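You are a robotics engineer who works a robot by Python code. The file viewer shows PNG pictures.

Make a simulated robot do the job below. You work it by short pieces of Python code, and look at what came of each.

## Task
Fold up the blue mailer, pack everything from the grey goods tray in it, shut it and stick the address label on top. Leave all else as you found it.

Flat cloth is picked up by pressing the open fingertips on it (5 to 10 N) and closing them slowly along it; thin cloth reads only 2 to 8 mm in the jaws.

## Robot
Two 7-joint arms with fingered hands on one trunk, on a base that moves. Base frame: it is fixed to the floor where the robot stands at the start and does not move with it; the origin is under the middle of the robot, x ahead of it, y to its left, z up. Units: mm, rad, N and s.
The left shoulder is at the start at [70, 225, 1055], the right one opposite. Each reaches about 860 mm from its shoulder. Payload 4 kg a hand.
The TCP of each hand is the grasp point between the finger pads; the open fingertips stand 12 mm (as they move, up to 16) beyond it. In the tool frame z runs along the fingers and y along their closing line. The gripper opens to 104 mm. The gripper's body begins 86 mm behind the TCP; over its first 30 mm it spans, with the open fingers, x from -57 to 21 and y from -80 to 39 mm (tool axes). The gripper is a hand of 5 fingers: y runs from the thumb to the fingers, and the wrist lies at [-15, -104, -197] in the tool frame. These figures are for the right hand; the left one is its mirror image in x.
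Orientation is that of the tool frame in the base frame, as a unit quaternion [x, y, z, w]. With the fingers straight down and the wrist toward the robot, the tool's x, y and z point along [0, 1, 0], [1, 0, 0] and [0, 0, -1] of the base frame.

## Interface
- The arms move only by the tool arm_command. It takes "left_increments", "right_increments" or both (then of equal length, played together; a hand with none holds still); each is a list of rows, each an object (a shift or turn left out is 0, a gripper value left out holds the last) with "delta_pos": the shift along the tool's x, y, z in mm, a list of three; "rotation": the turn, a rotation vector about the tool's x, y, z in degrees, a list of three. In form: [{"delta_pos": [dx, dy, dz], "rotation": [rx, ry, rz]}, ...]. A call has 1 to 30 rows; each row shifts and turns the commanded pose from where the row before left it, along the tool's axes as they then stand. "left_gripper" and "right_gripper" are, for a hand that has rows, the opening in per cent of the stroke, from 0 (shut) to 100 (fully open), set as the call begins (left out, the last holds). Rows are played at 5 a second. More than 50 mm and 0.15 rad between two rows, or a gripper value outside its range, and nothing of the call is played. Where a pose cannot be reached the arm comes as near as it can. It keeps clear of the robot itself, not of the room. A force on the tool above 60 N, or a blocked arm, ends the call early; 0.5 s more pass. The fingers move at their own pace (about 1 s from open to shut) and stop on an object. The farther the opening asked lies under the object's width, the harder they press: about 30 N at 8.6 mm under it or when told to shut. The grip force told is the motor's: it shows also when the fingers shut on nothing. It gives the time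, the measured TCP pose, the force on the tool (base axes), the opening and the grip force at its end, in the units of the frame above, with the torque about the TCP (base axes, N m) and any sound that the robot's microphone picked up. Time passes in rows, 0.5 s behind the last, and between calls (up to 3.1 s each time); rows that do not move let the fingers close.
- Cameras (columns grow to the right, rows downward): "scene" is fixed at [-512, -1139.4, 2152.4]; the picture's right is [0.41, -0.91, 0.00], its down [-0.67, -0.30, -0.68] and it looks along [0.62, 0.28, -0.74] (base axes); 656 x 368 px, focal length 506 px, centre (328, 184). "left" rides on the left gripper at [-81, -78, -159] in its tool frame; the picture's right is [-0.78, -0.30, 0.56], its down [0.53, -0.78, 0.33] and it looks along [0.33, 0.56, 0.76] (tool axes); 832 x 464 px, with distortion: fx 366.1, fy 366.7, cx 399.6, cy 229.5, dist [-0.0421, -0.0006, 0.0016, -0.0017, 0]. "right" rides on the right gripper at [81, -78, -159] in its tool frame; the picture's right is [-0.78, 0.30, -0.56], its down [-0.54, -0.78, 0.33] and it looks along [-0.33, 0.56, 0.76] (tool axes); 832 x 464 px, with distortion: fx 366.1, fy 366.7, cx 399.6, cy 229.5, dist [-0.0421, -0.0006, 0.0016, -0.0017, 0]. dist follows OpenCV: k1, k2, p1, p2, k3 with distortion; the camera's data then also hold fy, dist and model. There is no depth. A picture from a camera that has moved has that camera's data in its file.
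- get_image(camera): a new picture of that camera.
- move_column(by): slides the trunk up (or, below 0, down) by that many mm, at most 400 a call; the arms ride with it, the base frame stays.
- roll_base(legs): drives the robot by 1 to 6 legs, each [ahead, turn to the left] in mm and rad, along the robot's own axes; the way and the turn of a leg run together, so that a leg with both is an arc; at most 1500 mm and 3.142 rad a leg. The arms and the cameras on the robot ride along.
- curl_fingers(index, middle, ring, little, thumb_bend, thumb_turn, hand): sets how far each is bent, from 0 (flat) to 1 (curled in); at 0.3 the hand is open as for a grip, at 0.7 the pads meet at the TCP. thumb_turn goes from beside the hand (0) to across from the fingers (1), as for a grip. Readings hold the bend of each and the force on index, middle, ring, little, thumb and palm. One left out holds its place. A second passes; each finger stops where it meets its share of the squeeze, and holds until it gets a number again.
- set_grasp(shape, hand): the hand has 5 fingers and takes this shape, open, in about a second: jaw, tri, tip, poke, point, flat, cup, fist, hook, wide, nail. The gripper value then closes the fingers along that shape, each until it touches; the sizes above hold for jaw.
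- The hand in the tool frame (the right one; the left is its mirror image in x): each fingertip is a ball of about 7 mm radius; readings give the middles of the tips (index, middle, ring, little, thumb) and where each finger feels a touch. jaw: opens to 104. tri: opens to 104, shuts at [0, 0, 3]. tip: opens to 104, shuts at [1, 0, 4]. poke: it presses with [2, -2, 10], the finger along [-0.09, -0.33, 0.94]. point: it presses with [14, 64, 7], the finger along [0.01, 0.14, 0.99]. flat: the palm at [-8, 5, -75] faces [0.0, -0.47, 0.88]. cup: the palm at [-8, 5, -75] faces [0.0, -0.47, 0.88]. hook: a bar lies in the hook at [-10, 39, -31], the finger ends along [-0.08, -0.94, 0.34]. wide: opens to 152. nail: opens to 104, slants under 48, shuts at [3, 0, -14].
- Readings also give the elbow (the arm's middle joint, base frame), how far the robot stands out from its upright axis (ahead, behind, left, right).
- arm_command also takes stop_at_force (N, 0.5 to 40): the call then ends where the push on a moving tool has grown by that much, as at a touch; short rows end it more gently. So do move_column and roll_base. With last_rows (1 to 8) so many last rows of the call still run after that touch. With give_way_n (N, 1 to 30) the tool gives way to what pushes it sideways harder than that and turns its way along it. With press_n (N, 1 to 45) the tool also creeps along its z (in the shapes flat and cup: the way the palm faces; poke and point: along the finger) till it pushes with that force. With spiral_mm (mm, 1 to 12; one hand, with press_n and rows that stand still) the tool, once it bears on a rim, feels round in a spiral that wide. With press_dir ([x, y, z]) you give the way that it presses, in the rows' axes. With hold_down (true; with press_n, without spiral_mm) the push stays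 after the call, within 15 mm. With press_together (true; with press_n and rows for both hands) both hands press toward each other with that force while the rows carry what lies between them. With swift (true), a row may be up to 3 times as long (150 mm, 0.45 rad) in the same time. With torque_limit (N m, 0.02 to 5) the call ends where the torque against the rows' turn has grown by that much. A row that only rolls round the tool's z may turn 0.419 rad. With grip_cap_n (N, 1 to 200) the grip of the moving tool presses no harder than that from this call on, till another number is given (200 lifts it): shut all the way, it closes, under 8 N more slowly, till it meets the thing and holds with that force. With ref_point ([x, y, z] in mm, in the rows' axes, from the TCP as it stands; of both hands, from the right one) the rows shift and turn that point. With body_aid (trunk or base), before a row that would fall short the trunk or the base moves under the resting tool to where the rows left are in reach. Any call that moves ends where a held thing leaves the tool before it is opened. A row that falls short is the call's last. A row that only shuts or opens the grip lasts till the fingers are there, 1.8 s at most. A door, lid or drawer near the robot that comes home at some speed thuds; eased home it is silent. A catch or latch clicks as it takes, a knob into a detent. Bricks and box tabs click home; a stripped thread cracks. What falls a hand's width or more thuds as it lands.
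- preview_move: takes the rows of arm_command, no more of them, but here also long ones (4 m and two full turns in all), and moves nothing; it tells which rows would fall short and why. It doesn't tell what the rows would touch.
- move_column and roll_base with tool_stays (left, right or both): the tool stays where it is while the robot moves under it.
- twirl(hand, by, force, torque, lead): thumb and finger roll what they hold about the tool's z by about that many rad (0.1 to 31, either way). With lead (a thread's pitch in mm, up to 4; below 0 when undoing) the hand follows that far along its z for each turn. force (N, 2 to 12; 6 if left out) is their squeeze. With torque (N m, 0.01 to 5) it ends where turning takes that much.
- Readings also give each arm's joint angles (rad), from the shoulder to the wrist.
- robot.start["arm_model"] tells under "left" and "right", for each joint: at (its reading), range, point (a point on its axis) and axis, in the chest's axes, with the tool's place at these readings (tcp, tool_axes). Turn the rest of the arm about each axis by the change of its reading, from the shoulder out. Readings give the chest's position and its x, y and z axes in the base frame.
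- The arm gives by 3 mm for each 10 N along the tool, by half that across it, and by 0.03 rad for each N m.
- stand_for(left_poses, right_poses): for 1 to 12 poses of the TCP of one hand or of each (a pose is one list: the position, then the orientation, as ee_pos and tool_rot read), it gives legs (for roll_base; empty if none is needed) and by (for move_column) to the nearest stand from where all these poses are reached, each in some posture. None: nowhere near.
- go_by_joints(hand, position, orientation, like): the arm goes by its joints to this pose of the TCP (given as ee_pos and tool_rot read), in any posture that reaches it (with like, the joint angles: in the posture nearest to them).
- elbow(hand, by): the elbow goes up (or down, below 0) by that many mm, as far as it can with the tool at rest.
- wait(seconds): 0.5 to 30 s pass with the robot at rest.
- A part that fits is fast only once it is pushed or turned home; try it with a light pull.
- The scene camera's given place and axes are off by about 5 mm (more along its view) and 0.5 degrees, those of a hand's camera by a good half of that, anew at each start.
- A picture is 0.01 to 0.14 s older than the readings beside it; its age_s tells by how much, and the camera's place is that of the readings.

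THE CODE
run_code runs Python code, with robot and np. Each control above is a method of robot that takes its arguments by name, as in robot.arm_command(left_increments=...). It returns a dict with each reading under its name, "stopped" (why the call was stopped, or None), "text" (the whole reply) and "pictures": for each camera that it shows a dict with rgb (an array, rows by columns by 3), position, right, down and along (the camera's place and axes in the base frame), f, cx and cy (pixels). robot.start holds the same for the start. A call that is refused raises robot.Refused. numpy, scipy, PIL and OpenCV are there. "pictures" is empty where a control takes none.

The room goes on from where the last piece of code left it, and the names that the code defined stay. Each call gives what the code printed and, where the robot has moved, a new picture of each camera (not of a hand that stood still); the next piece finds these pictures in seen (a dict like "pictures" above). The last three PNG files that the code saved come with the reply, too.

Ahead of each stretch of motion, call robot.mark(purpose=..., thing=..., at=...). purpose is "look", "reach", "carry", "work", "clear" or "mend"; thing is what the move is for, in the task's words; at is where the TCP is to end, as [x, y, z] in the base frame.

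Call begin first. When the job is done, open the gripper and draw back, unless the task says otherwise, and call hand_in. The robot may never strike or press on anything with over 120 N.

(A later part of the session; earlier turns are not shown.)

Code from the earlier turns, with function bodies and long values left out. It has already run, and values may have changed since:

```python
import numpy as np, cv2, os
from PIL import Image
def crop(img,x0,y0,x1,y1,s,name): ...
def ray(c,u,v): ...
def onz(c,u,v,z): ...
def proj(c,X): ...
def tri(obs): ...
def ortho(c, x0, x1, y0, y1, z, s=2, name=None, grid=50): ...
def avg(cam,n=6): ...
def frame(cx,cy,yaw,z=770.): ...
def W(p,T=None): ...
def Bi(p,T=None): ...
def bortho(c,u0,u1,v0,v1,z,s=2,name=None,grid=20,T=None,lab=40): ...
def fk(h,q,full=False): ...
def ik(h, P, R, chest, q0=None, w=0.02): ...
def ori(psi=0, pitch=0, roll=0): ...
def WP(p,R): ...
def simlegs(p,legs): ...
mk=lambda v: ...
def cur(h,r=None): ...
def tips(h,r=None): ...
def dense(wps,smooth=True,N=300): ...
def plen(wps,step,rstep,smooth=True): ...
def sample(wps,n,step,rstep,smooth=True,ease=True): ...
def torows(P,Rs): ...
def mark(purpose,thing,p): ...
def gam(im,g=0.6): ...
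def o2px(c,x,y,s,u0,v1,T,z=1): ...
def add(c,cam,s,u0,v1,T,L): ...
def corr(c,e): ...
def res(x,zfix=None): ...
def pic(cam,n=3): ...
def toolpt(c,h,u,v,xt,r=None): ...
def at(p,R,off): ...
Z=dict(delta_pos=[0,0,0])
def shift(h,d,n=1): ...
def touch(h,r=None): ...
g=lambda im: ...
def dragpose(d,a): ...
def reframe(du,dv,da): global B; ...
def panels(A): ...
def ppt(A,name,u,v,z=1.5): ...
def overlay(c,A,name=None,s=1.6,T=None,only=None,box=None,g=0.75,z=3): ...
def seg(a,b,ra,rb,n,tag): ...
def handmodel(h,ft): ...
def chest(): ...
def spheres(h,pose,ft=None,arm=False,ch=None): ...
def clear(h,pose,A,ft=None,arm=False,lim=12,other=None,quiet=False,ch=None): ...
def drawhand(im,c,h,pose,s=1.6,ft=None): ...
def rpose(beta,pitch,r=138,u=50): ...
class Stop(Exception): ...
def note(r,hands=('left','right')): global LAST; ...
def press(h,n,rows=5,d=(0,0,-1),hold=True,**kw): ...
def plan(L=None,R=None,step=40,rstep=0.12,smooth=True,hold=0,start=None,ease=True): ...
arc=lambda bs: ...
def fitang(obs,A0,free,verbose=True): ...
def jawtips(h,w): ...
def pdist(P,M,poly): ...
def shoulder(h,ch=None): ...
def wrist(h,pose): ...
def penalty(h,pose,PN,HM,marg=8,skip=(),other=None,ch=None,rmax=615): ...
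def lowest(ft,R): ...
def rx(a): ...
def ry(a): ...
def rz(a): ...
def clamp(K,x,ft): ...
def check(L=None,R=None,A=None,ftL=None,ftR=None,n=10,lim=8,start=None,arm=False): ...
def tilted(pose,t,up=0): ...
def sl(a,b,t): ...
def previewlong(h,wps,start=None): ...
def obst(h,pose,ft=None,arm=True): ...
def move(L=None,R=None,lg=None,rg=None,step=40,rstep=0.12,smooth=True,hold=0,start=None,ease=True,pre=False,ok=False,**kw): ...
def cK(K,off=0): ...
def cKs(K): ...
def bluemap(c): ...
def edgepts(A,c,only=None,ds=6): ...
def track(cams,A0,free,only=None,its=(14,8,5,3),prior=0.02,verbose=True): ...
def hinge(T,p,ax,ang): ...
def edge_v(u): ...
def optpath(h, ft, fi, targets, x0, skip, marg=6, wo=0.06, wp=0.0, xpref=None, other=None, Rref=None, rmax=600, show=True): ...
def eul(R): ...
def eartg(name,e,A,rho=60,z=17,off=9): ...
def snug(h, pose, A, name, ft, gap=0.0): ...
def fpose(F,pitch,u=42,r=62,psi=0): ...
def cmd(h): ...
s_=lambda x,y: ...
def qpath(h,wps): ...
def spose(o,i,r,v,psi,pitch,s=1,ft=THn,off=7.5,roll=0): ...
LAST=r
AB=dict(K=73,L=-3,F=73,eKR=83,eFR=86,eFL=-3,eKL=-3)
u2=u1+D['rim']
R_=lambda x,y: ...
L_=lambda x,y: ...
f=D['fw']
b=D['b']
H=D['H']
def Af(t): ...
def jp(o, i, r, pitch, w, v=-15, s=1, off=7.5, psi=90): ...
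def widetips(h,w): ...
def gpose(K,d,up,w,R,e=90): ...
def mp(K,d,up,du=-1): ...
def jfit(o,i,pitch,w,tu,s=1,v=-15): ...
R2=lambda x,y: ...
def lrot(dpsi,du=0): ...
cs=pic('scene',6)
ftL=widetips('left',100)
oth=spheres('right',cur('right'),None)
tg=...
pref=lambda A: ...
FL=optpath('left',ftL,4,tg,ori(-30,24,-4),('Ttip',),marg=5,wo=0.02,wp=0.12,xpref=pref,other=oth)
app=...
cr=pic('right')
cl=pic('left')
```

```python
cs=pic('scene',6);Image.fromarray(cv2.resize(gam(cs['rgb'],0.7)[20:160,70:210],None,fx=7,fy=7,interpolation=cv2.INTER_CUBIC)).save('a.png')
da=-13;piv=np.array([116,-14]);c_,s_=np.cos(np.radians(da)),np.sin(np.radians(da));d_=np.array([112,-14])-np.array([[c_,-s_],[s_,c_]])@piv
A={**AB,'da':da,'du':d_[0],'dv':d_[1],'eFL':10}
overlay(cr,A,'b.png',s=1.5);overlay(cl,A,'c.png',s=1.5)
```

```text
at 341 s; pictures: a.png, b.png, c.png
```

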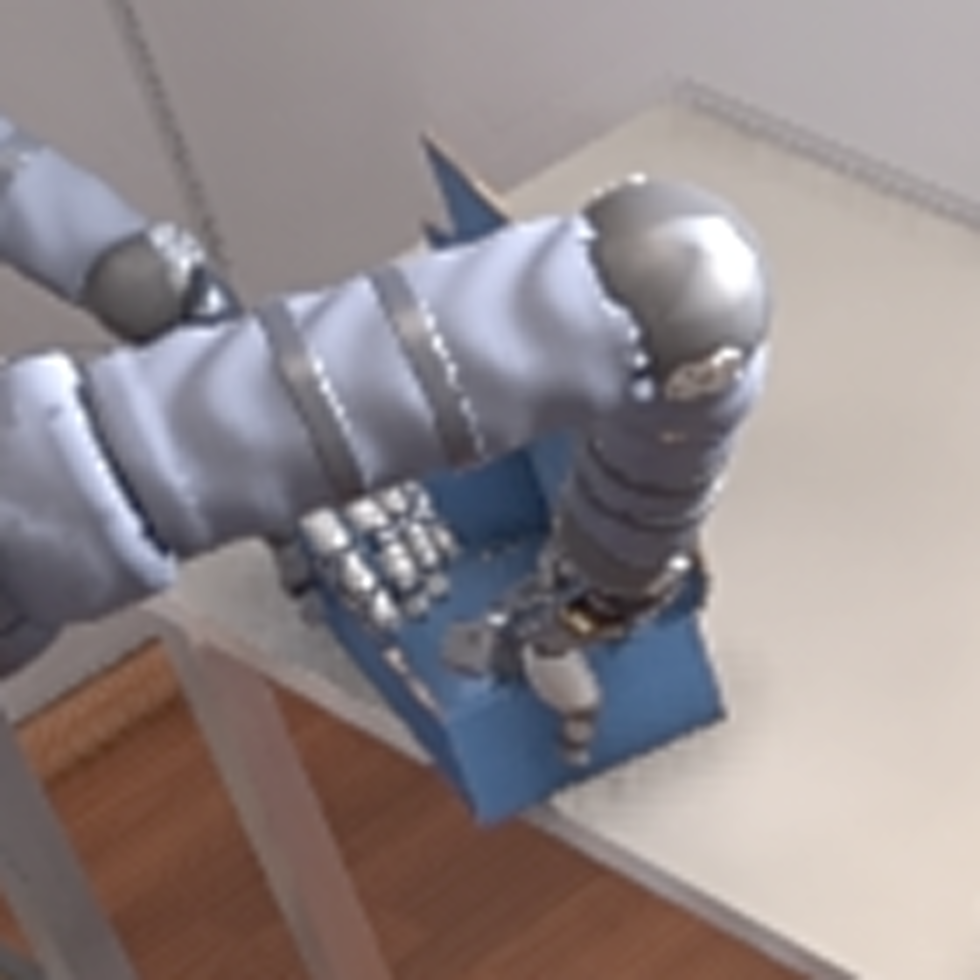

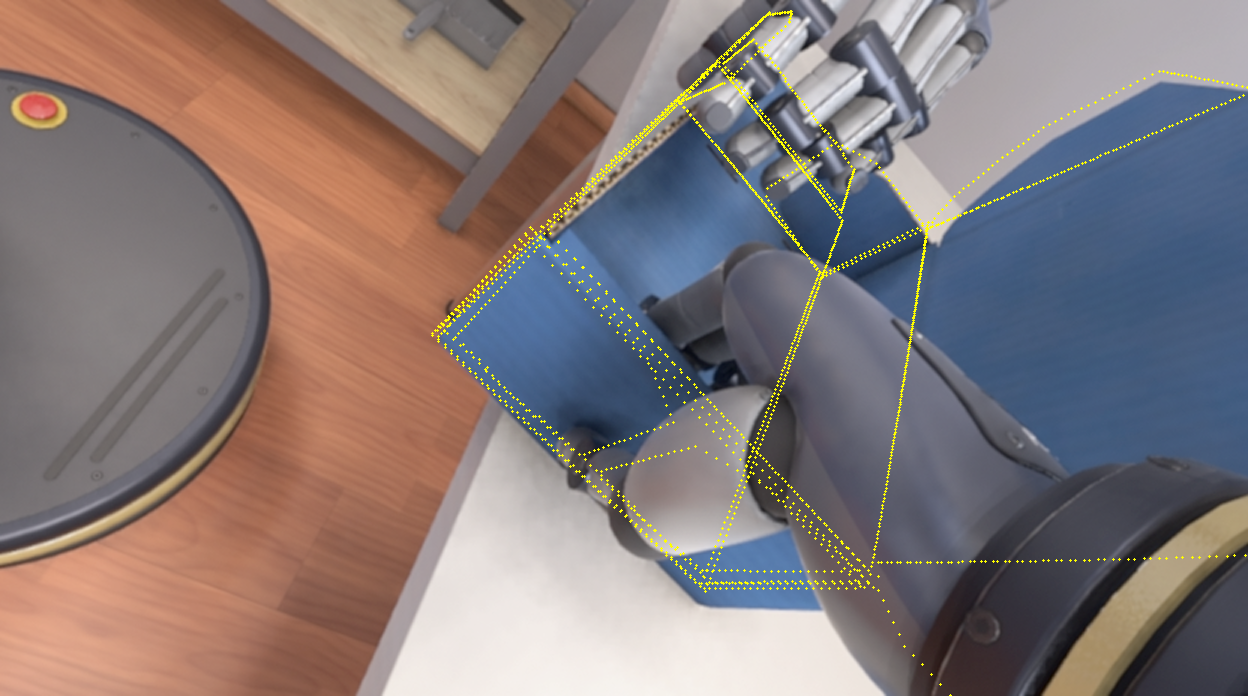

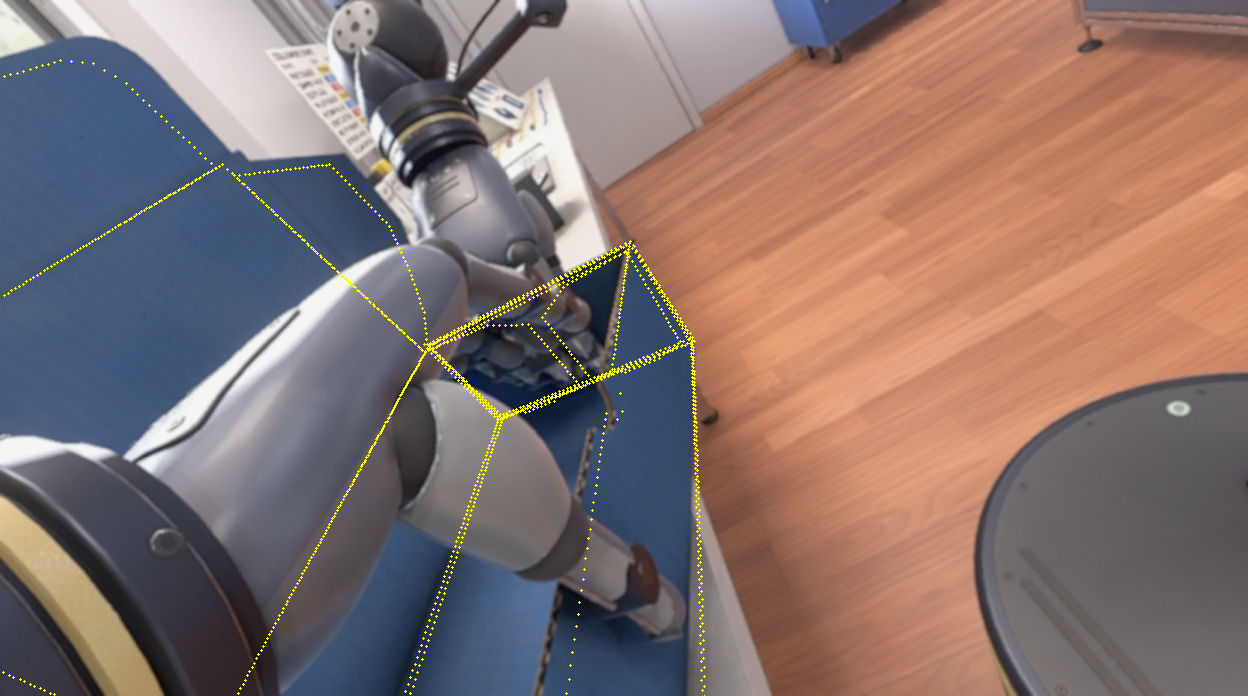

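```python
obs=[(cr,('oR',119.3,-76.8,0),(437/1.5,337/1.5)),(cr,('oR',119.3,76.8,0),(702/1.5,606/1.5)),(cr,('K',-f,b+H,1.5),(940/1.5,245/1.5)),(cr,('iR',u2,-73,0),(565/1.5,228/1.5)),
     (cl,('F',f,-b,0),(462.5,229)),(cl,('F',f,-b-H,1.5),(418,165.5)),(cl,('F',-10.5,-b-H,1.5),(393.5,287)),(cl,('L',109.3,b+H+148.6,3),(160,102)),(cr,('dL',-(109.3+66.5),b+H+66,3),(1160/1.5,82/1.5))]
A=fitang(obs,{**A,'K':92},['du','dv','da','F','K','L'])
overlay(cr,A,'b.png',s=1.5);overlay(cl,A,'c.png',s=1.5)
print([ (u_,round(edge_v(u_),1)) for u_ in(-270,0,120)])
```

```text
{'du': 3.6, 'dv': 33.3, 'da': -15.8, 'F': 88.9, 'K': 89.8, 'L': 0.7} res [  0.6  -1.8  -0.7  -1.7   0.1  -1.1   2.7  -1.   -1.1   2.    0.2  -0.9
  -1.2  -2.5  -3.8   0.3 -67.8  39.3]
[(-270, np.float64(-55.7)), (0, np.float64(-46.1)), (120, np.float64(-41.8))]
at 341 s; pictures: b.png, c.png
```

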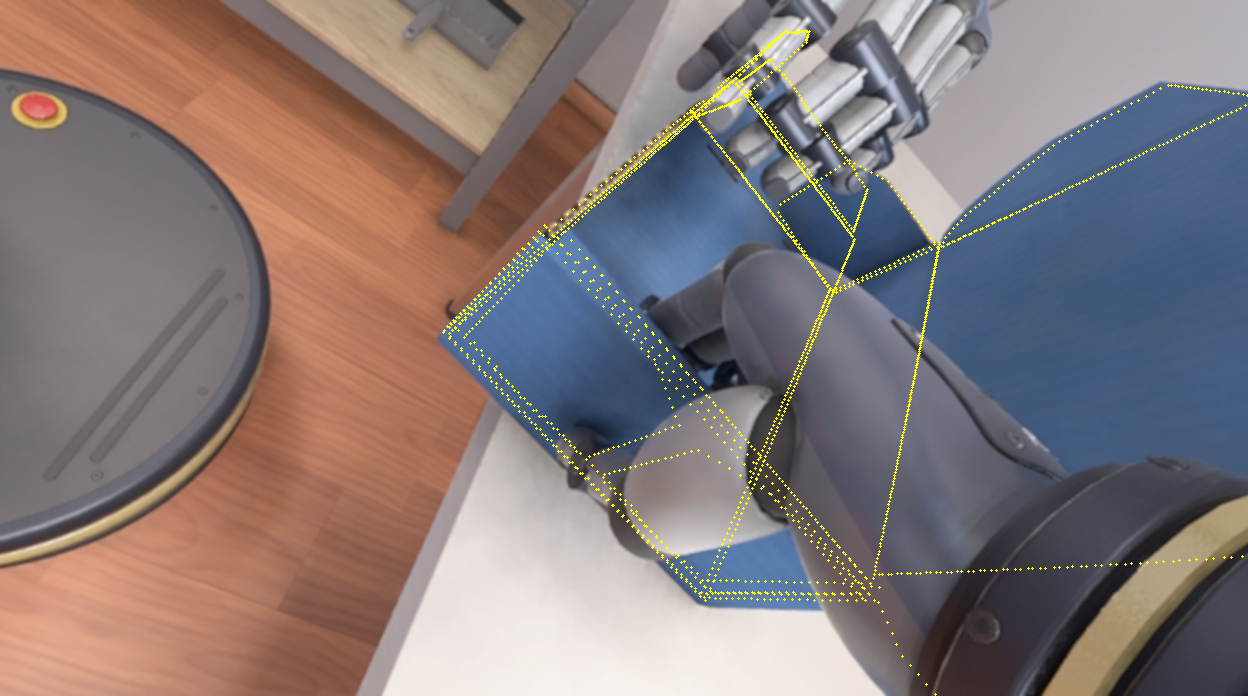

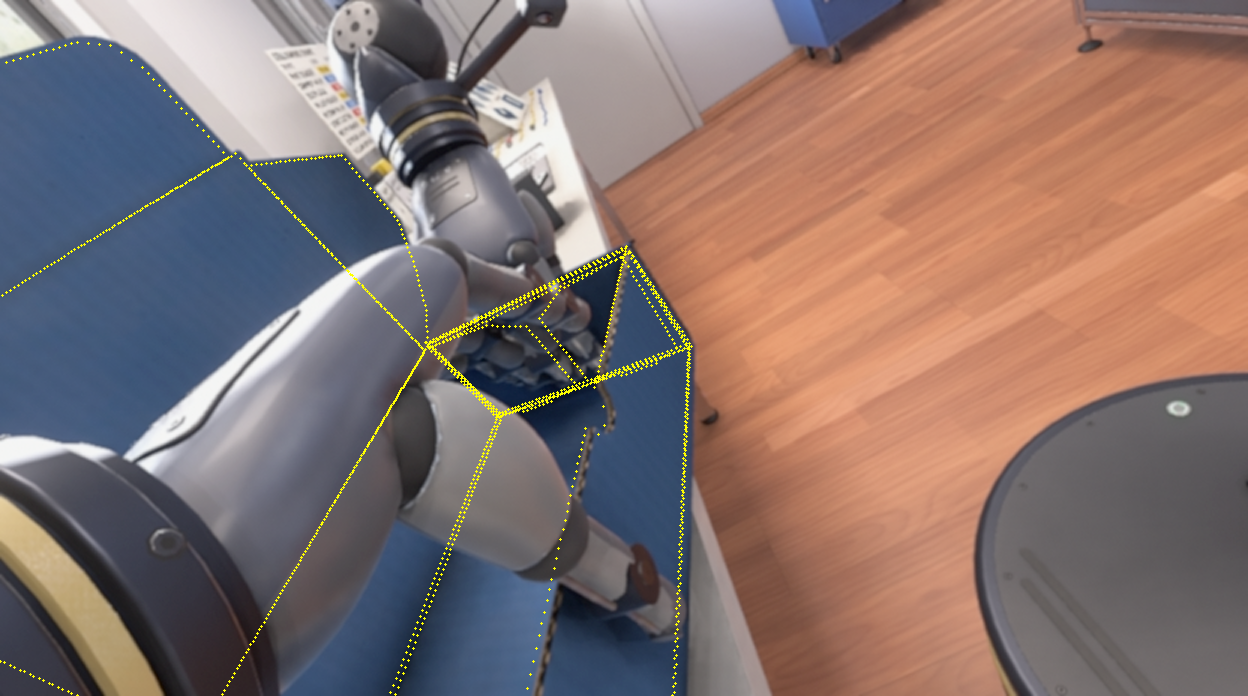

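```python
A={**AB,'du':3.6,'dv':32.5,'da':-15.3,'eFL':5,'L':0}
wp=[(np.array([-36,-44,100.]),ori(-95,24,-5)),(np.array([-42,-25,118.]),ori(-97,17,-3)),(np.array([-55,30,105.]),ori(-100,8)),(np.array([-60,42,48.]),ori(-102,0))]
ft_=widetips('left',26)
check(L=wp,A=A,ftL=ft_,n=10,lim=14)
if move(L=wp,pre=True):
    mark('mend','the mailer',wp[-1][0])
    r=move(L=wp,lg=17,step=30)
cr=pic('right');cl=pic('left')
overlay(cl,A,'c.png',s=1.5)
Image.fromarray(cv2.resize(gam(cl['rgb'],0.45)[0:230,200:560],None,fx=3.6,fy=3.6,interpolation=cv2.INTER_CUBIC)).save('a.png')
```

```text
1 left [-34. -42.  90.] Ttip/F:0 T/F:2 Itip/F:11 Mtip/F:13
2 left [-37. -43. 104.] Ttip/F:10 T/F:14
5 rows: ['every row is in reach']
t 342.3 stopped: None
   left box [-59.9  40.3  49.5] F [-0.2 -0.  -0.9] w 25.7 ff [0.1, 0.1, 0.0, 0.1, 0.0, 0.0]
   right box [116.1 -14.   29.4] F [ 1.   1.2 17.9] w 13.1 ff [17.1, 6.8, 1.2, 0.1, 26.6, 0.0]
   > stops so far: 1, the hardest at 63 N
at 342 s; pictures: scene, left, c.png, a.png
```

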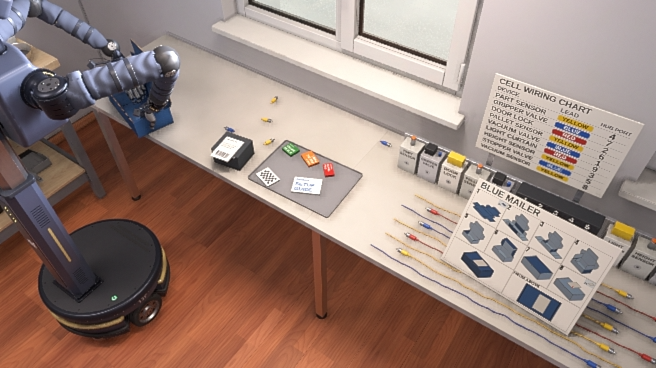

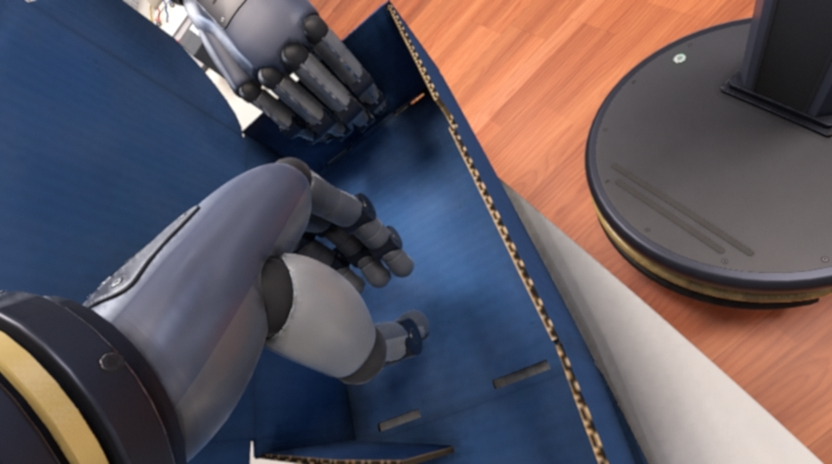

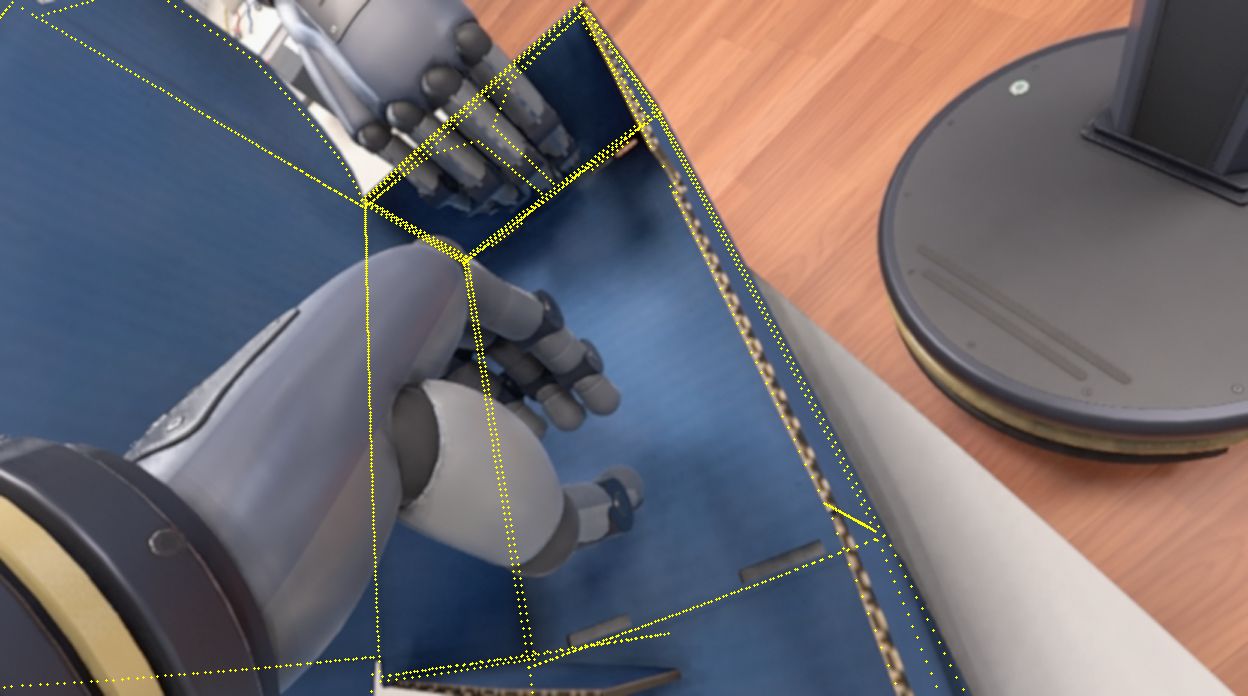

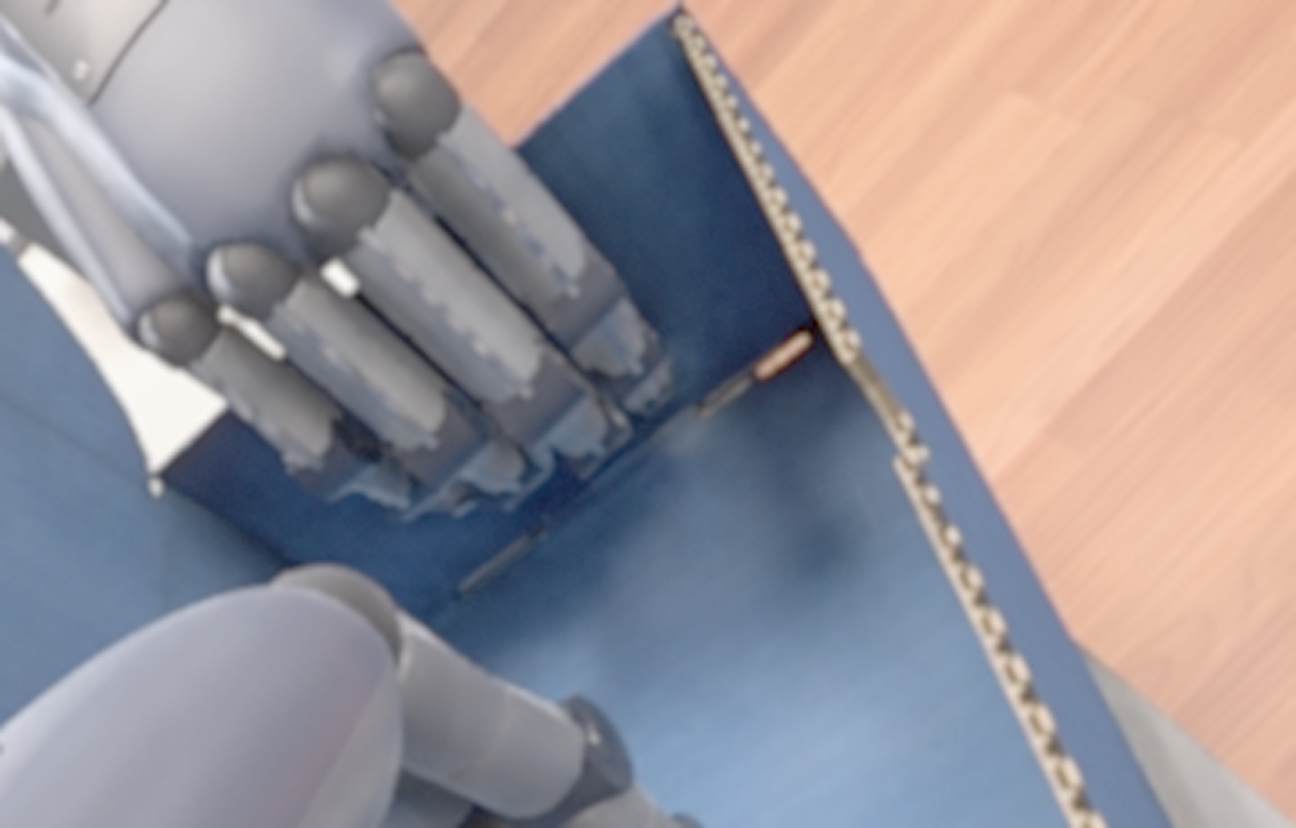

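```python
cl=pic('left',10)
im=cl['rgb'][70:190,300:450].astype(float)
im=np.clip(im/ np.percentile(im,99)*1.6,0,1)**0.5
Image.fromarray(cv2.resize((im*255).astype(np.uint8),None,fx=9,fy=9,interpolation=cv2.INTER_LANCZOS4)).save('a.png')
A=fitang([(cl,('base',-113,-53.5,3),(549,365)),(cl,('base',-113,-26.5,3),(494,383)),(cl,('base',-113,26.5,3),(420,414)),(cl,('base',-113,53.5,3),(380,426)),(cl,('F',f,-b-H,1.5),(389.5,4)),(cl,('K',f,b+H,1.5),(243,134)),(cl,('base',113,-53.5,3),(424.5,94)),(cl,('base',113,53.5,3),(328,164))],A,['du','dv','da','F','K'])
overlay(cl,A,'c.png',s=9,box=(300,70,450,190),g=0.45,only=['iR','base'],z=0)
print(Bi(cl['position']))
```

```text
{'du': 0.2, 'dv': 30.3, 'da': -15.7, 'F': 91.6, 'K': 87.9} res [-3.1  0.8  4.5  0.6 -2.5 -0.7  1.7  0.2 -0.3 -0.3  0.3  0.3 -2.1 -0.8
  1.4 -0.9]
[-157.40386837  -23.72040217  206.7544863 ]
at 342 s; pictures: a.png, c.png
```

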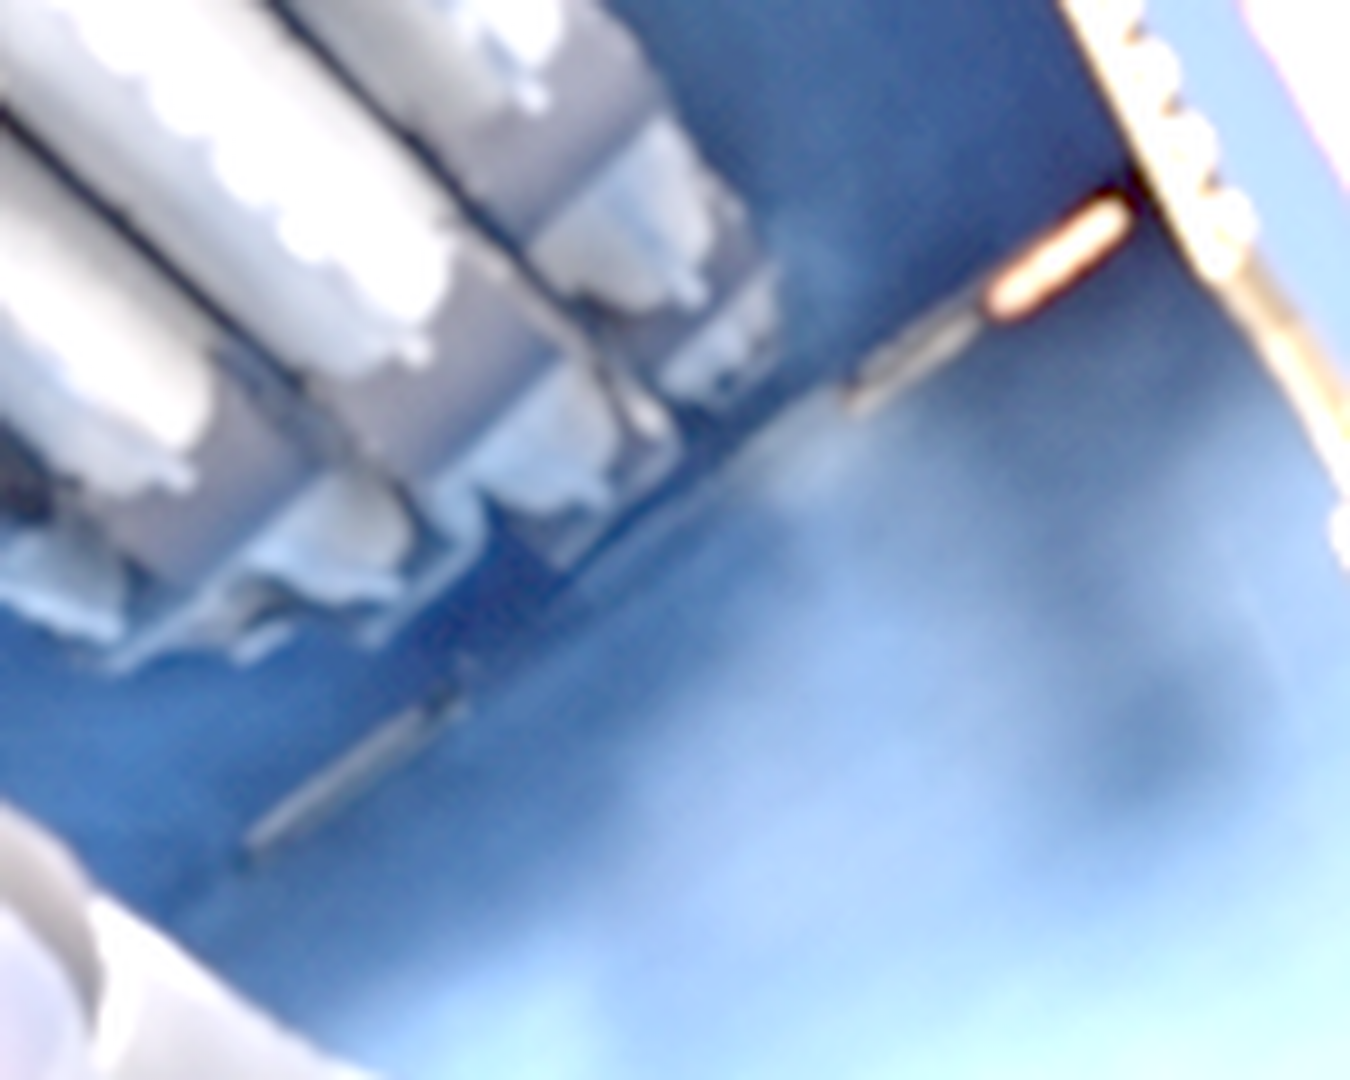

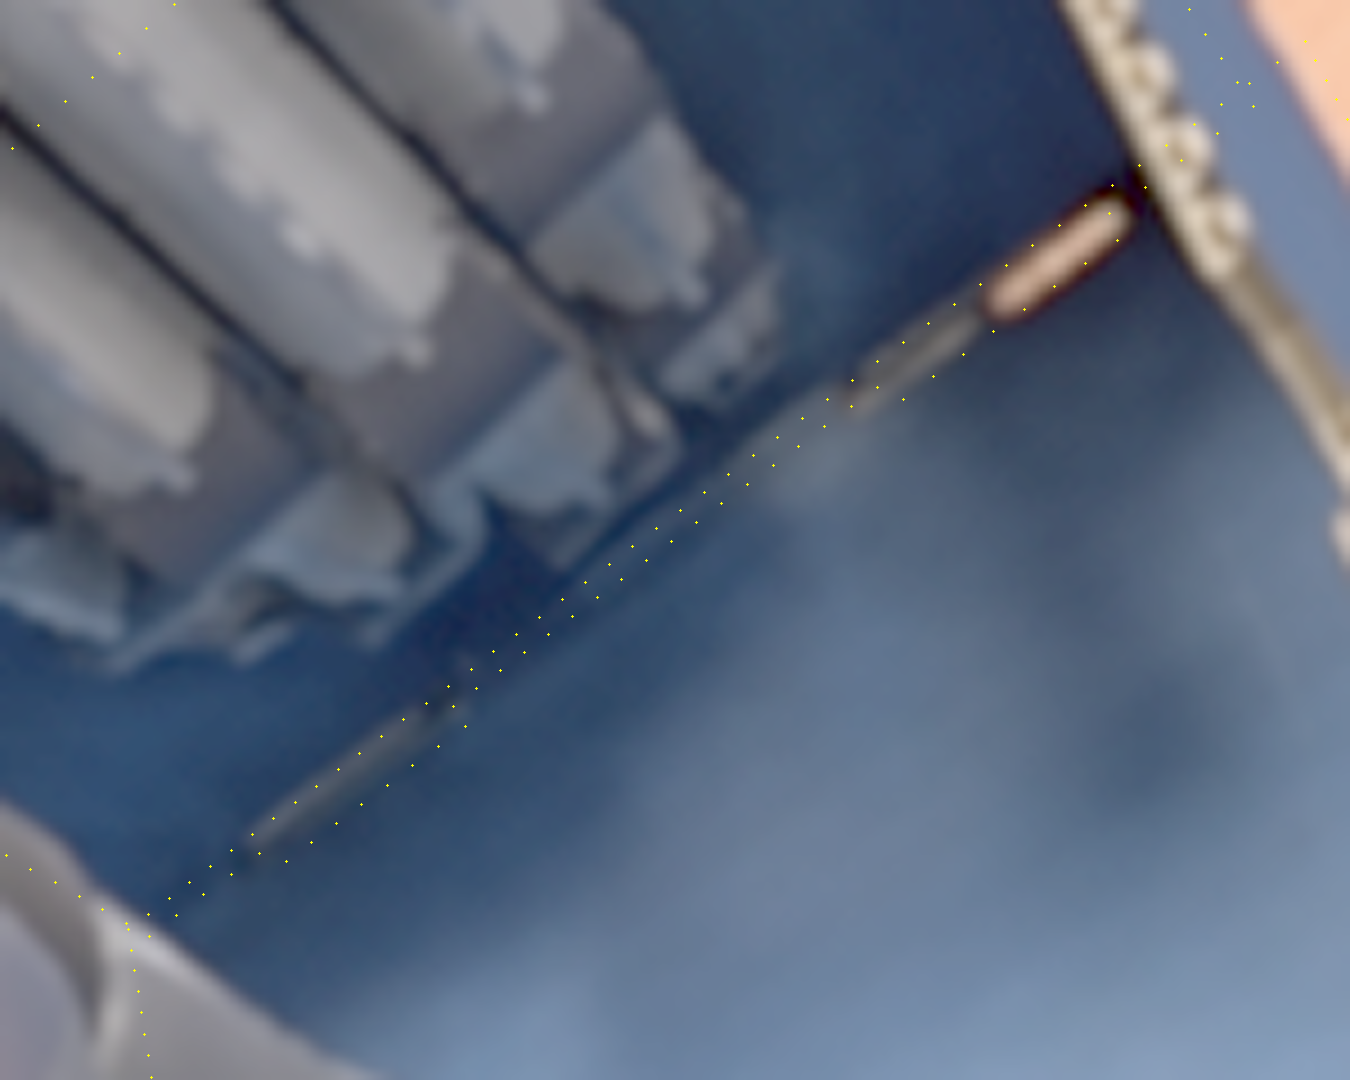

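```python
def rotA(da,piv=(113,-14)):
    c_,s_=np.cos(np.radians(da)),np.sin(np.radians(da));d_=np.array([112.5,-14.5])-np.array([[c_,-s_],[s_,c_]])@np.array([116,-14])
    return {**AB,'da':da,'du':d_[0],'dv':d_[1],'eFL':5}
print({k:round(rotA(-15.7)[k],1) for k in('du','dv')})
wp=[]
for da in(-15.7,-7,3):
    A=rotA(da);p=ppt(A,'base',-62,-60.5,28);wp.append((p,ori(-90+da,0,-8)));clear('left',wp[-1],A,ft_,lim=6)
mark('mend','the mailer',wp[-1][0])
r=move(L=wp,step=16);touch('left');touch('right')
cr=pic('right');cl=pic('left')
A=rotA(3);overlay(cl,A,'c.png',s=1.5);overlay(cr,A,'b.png',s=1.5)
```

```text
{'du': np.float64(4.6), 'dv': np.float64(30.4)}
left [-71. -11.  28.] Itip/F:1 I/F:2
left [-70. -39.  28.] Itip/F:1 I/F:2
left [-63. -70.  28.] Itip/F:1 I/F:2
t 344.5 stopped: None
   left box [-62.8 -68.5  27.6] F [-0.9  4.4 -0.4] w 25.7 ff [4.3, 0.1, 0.0, 0.1, 0.0, 0.1]
   right box [113.4 -15.3  28.7] F [-1.8 -2.4 18.9] w 12.5 ff [12.2, 9.0, 6.0, 3.2, 28.8, 0.1]
   > stops so far: 1, the hardest at 63 N
I at [-42.2 -78.4  25.3] off [ 0.1 -4.   0.5]
I at [104.2 -20.2  25.8] off [ 4.4  0.7 -0.6]
M at [103.7  -4.6  25.8] off [3.5 0.4 0.2]
R at [103.4  12.5  28. ] off [ 3.8  0.7 -0.1]
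L at [103.9  26.5  41. ] off [ 4.4 -0.7  0.4]
T at [113.2 -16.7  29.1] off [-5.4 -0.4  0.6]
at 344 s; pictures: scene, left, c.png, b.png
```

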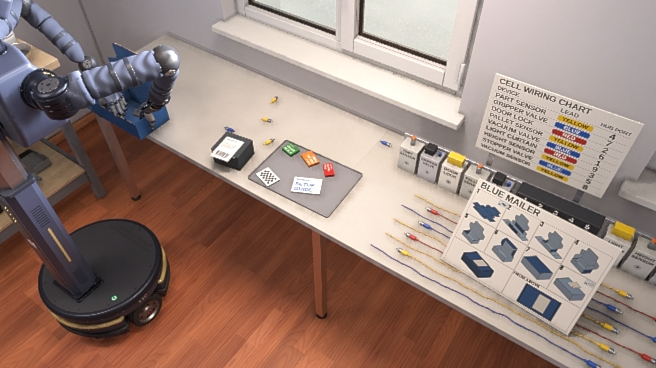

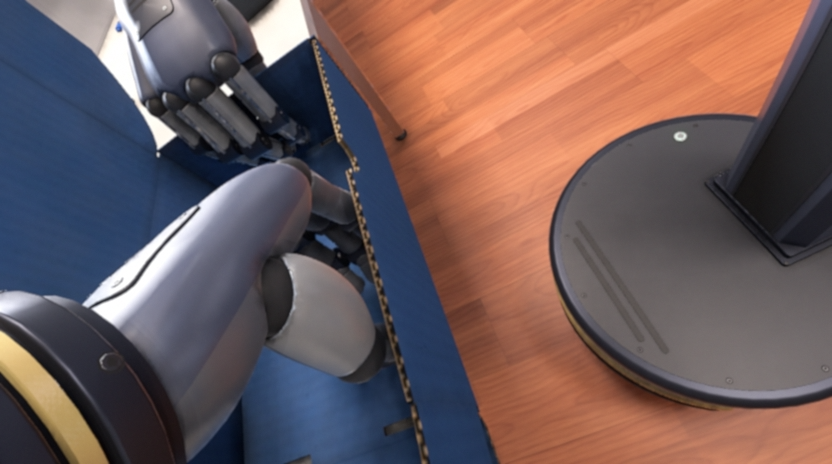

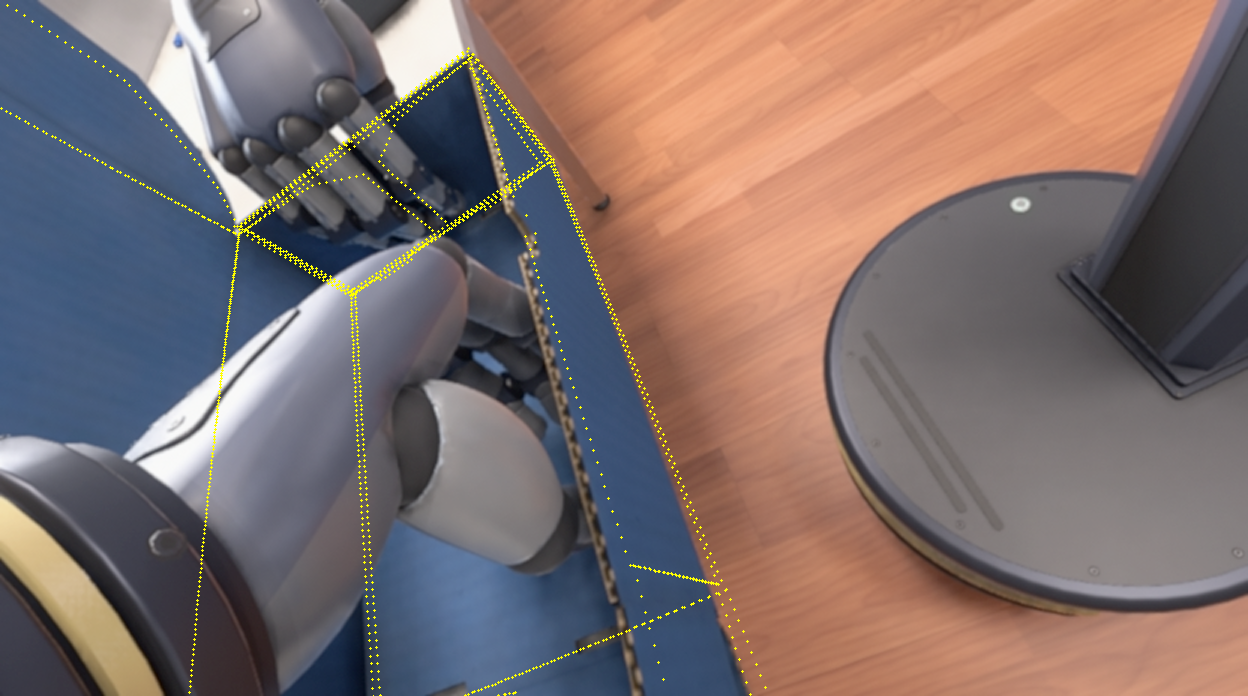

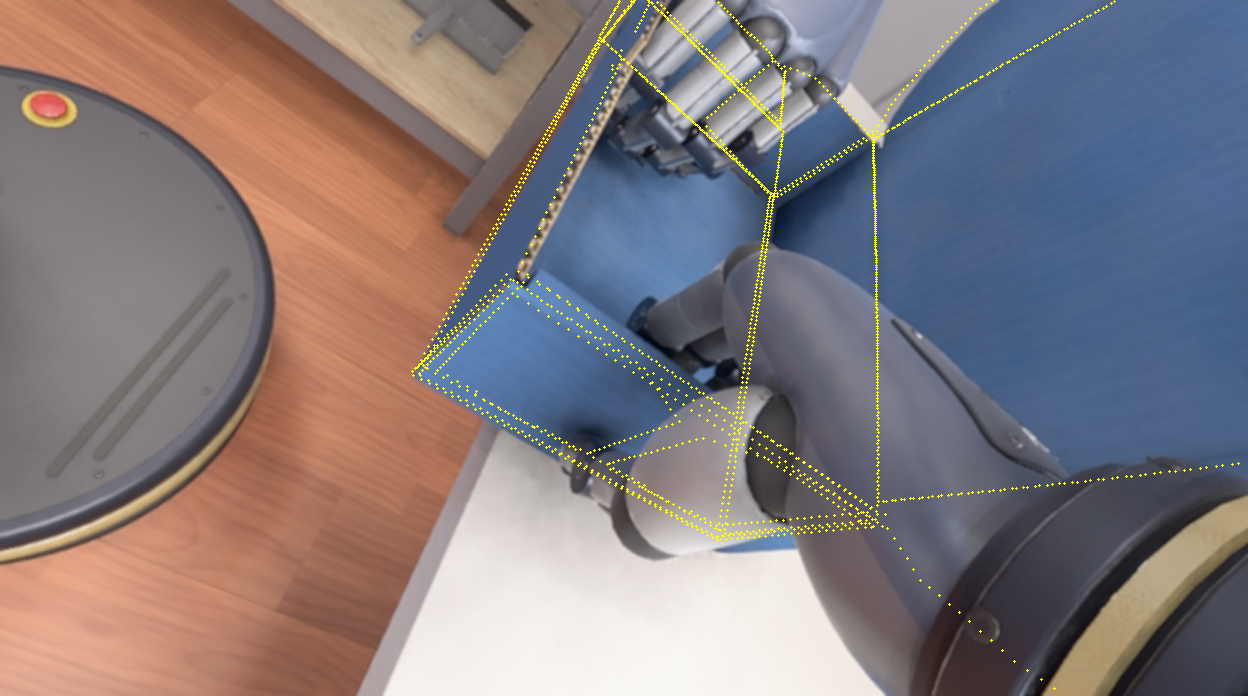

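```python
obs=[(cr,('oR',119.3,-76.8,0),(411/1.5,374/1.5)),(cr,('K',-f,b+H,1.5),(882/1.5,147/1.5)),(cr,('iR',u2,-73,0),(538/1.5,270/1.5)),
     (cl,('F',f,-b,0),(368,108)),(cl,('F',f,-b-H,1.5),(314,40)),(cl,('K',f,b+H,1.5),(158,155)),(cl,('base',-113,-26.5,3),(384,431)),(cl,('F',-10.5,-b-H,1.5),(349,171))]
A=fitang(obs,rotA(3),['du','dv','da','F','K'])
reframe(A['du'],A['dv'],A['da']);AB.update(F=91,K=89,eFL=5,L=0)
print([ (u_,round(edge_v(u_),1)) for u_ in(-270,-120,0,120)],cur('right')[0],tips('right').round(1))
oth=spheres('right',cur('right'),None);ftc=widetips('left',10)
for psi,pitch,roll,fi in[(0,35,0,0),(-10,35,-10,0),(-20,35,-15,0),(-30,30,-25,0),(-10,40,10,0),(-20,40,15,0),(-35,40,25,0),(-50,35,30,0)]:
    ps=at([115,-60,87.5],ori(psi,pitch,roll),ftc[fi]);print(psi,pitch,roll,end=' ')
    clear('left',ps,AB,ftc,lim=8,other=oth,arm=True)
```

```text
{'du': -6.1, 'dv': -2.2, 'da': 1.5, 'F': 89.1, 'K': 87.9} res [ 3.7 -2.1  0.9 -2.1  2.9 -6.1  1.1  1.8 -2.1 -3.2 -2.5 -1.5 -1.4 -5.4
 -3.  -4.9]
frame [660.  281.9 780. ] -10.95
[(-270, np.float64(-46.6)), (-120, np.float64(-45.2)), (0, np.float64(-44.1)), (120, np.float64(-42.9))] [119.08037108 -16.21452827  28.7       ] [[105.4 -21.5  26.4]
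 [106.2  -5.6  25.6]
 [106.   11.3  28.1]
 [106.3  26.6  40.6]
 [124.3 -17.4  28.5]]
0 35 0 left [109. -72.  84.] M/other:-6 Ttip/F:-3 Ttip/iR:-0 I/other:-0 Ttip/rR:0 Ttip/eFR:1 Itip/rR:1 Itip/iR:1 Itip/oR:2
-10 35 -10 left [108. -71.  83.] M/other:-8 Ttip/F:-4 I/other:-1 R/other:-1 Ttip/iR:-0 Ttip/rR:1 Ttip/eFR:1 Itip/rR:1 Itip/iR:1
-20 35 -15 left [106. -70.  82.] M/other:-11 R/other:-8 Ttip/F:-5 Rtip/other:-4 I/other:-2 Ttip/iR:0 Itip/rR:1 Ttip/rR:1 Itip/iR:1
-30 30 -25 left [105. -69.  83.] M/other:-19 R/other:-17 I/other:-10 Rtip/other:-8 Ttip/F:-5 Ltip/other:-3 L/other:-2 Itip/rR:1 Itip/iR:1
-10 40 10 left [106. -70.  84.] M/other:-7 Ttip/F:-6 R/other:-3 Itip/rR:1 Itip/iR:1 Itip/oR:2 Ttip/iR:2 Ttip/rR:2 Rtip/other:2
-20 40 15 left [104. -69.  85.] Ttip/F:-8 M/other:-8 R/other:-8 Rtip/other:-3 T/F:-0 Itip/rR:1 Mtip/other:1 Itip/iR:1 Itip/oR:2
-35 40 25 left [102. -65.  86.] R/other:-13 Rtip/other:-10 T/F:-7 M/other:-7 Ttip/F:-4 Mtip/other:-2 Ltip/other:0 Itip/rR:1 Itip/iR:1
-50 35 30 left [101. -62.  87.] R/other:-18 Rtip/other:-18 Ltip/other:-8 M/other:-7 T/F:-5 Mtip/other:-5 L/other:-5 Itip/rR:1 Itip/iR:1
at 344 s; pictures: none, as the robot has not moved
```

```python
ftc=widetips('left',46);Rp=ori(-4,37,0)
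pp=at([115,-60,90],Rp,ftc[0])
ap=[(np.array([-54,-52,70.]),ori(-84,4,-6)),(np.array([-35,-58,118.]),ori(-62,14,-3)),(np.array([25,-85,122.]),ori(-28,28)),(pp[0]+[-14,-12,26],ori(-8,35)),pp]
check(L=ap,A=AB,ftL=ftc,n=14,lim=6,arm=True)
move(L=ap,pre=True);qpath('left',ap);print(pp[0])
```

```text
14 left [107. -86.  75.] M/other:-3 I/other:3 Itip/iR:4 Itip/rR:4 Itip/oR:4 R/other:4
15 rows: ['every row is in reach']
[ 1.1   0.93 -1.64  2.02 -1.62  0.63  2.68] 0 [-442. -179.  355.]
[ 0.15  0.58 -0.45  2.18 -2.07  1.25  2.68] 0 [-363. -308.  179.]
[-0.09  0.26 -0.21  2.29 -2.33  1.37  2.62] 0 [-270. -375.  133.]
[-0.28  0.06 -0.2   2.39 -2.58  1.27  2.58] 0 [-204. -437.  131.]
[-0.49 -0.12 -0.28  2.43 -2.83  1.05  2.54] 0 [-140. -502.  156.]
[-0.77 -0.4  -0.34  2.39 -2.86  0.73  2.26] 1 [ -50. -560.  224.]
[-0.91 -0.4  -0.5   2.22 -2.86  0.24  2.21] 2 [ -47. -590.  255.]
[-0.32  0.03 -1.04  1.94 -1.37 -0.99  1.16] 0 [-179. -458.  136.]
[107.17539381 -85.88355951  75.14009135]
at 344 s; pictures: scene
```

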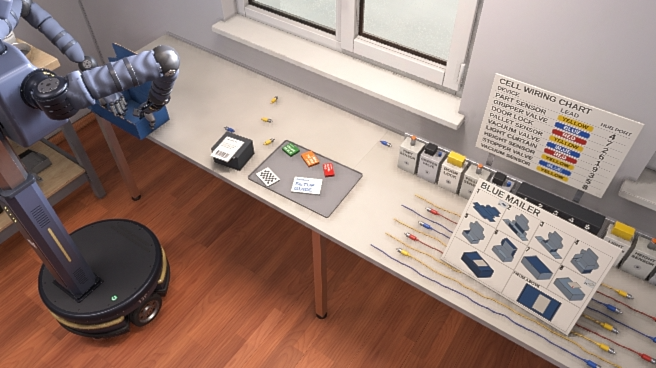

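```python
mark('work','right inner wall of the mailer',cur('right')[0])
r=move(L=[(np.array([-52,-30,32.]),ori(-88,0,-4)),(np.array([-48,5,36.]),ori(-88,0,0))],step=25)
r=note(robot.arm_command(right_increments=[Z]*8,right_gripper=0,grip_cap_n=7,press_n=7));touch('right');print(tips('right').round(1),LAST['right_finger_force'])
cl=pic('left',8)
Image.fromarray(cv2.resize(gam(cl['rgb'],0.45)[0:230,170:530],None,fx=3.6,fy=3.6,interpolation=cv2.INTER_CUBIC)).save('a.png')
```

```text
t 346.1 stopped: None
   left box [-47.6   6.   34.9] F [-0.5  0.6 -0.1] w 26.1 ff [0.0, 0.0, 0.0, 0.0, 0.0, 0.0]
   right box [120.3 -16.7  28.2] F [-0.1 -1.7 19.2] w 12.6 ff [14.4, 7.9, 4.9, 1.5, 27.5, 0.0]
   > stops so far: 1, the hardest at 63 N
t 347.8 stopped: None
   left box [-48.5   8.8  34.2] F [-0.2  0.2 -0.5] w 26.1 ff [0.1, 0.1, 0.0, 0.1, 0.0, 0.1]
   right box [120.7 -15.9  29. ] F [-2.  -1.   6.6] w 13.6 ff [3.3, 1.8, 1.2, 0.4, 4.2, 0.0]
   > stops so far: 1, the hardest at 63 N
I at [112.3 -21.7  26.3] off [ 5.8  0.2 -0.1]
M at [112.9  -6.   25.5] off [ 5.9 -1.5  0.3]
R at [114.1  12.3  27.7] off [ 6.  -0.2 -0.7]
L at [114.8  26.4  40.8] off [5.8 0.1 0.8]
T at [120.7 -16.9  27.8] off [-5.7  0.2  0.2]
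[[106.5 -21.9  26.4]
 [107.   -4.5  25.2]
 [108.1  12.6  28.4]
 [109.   26.3  40. ]
 [126.4 -17.1  27.6]] 7.1
at 348 s; pictures: scene, left, a.png
```

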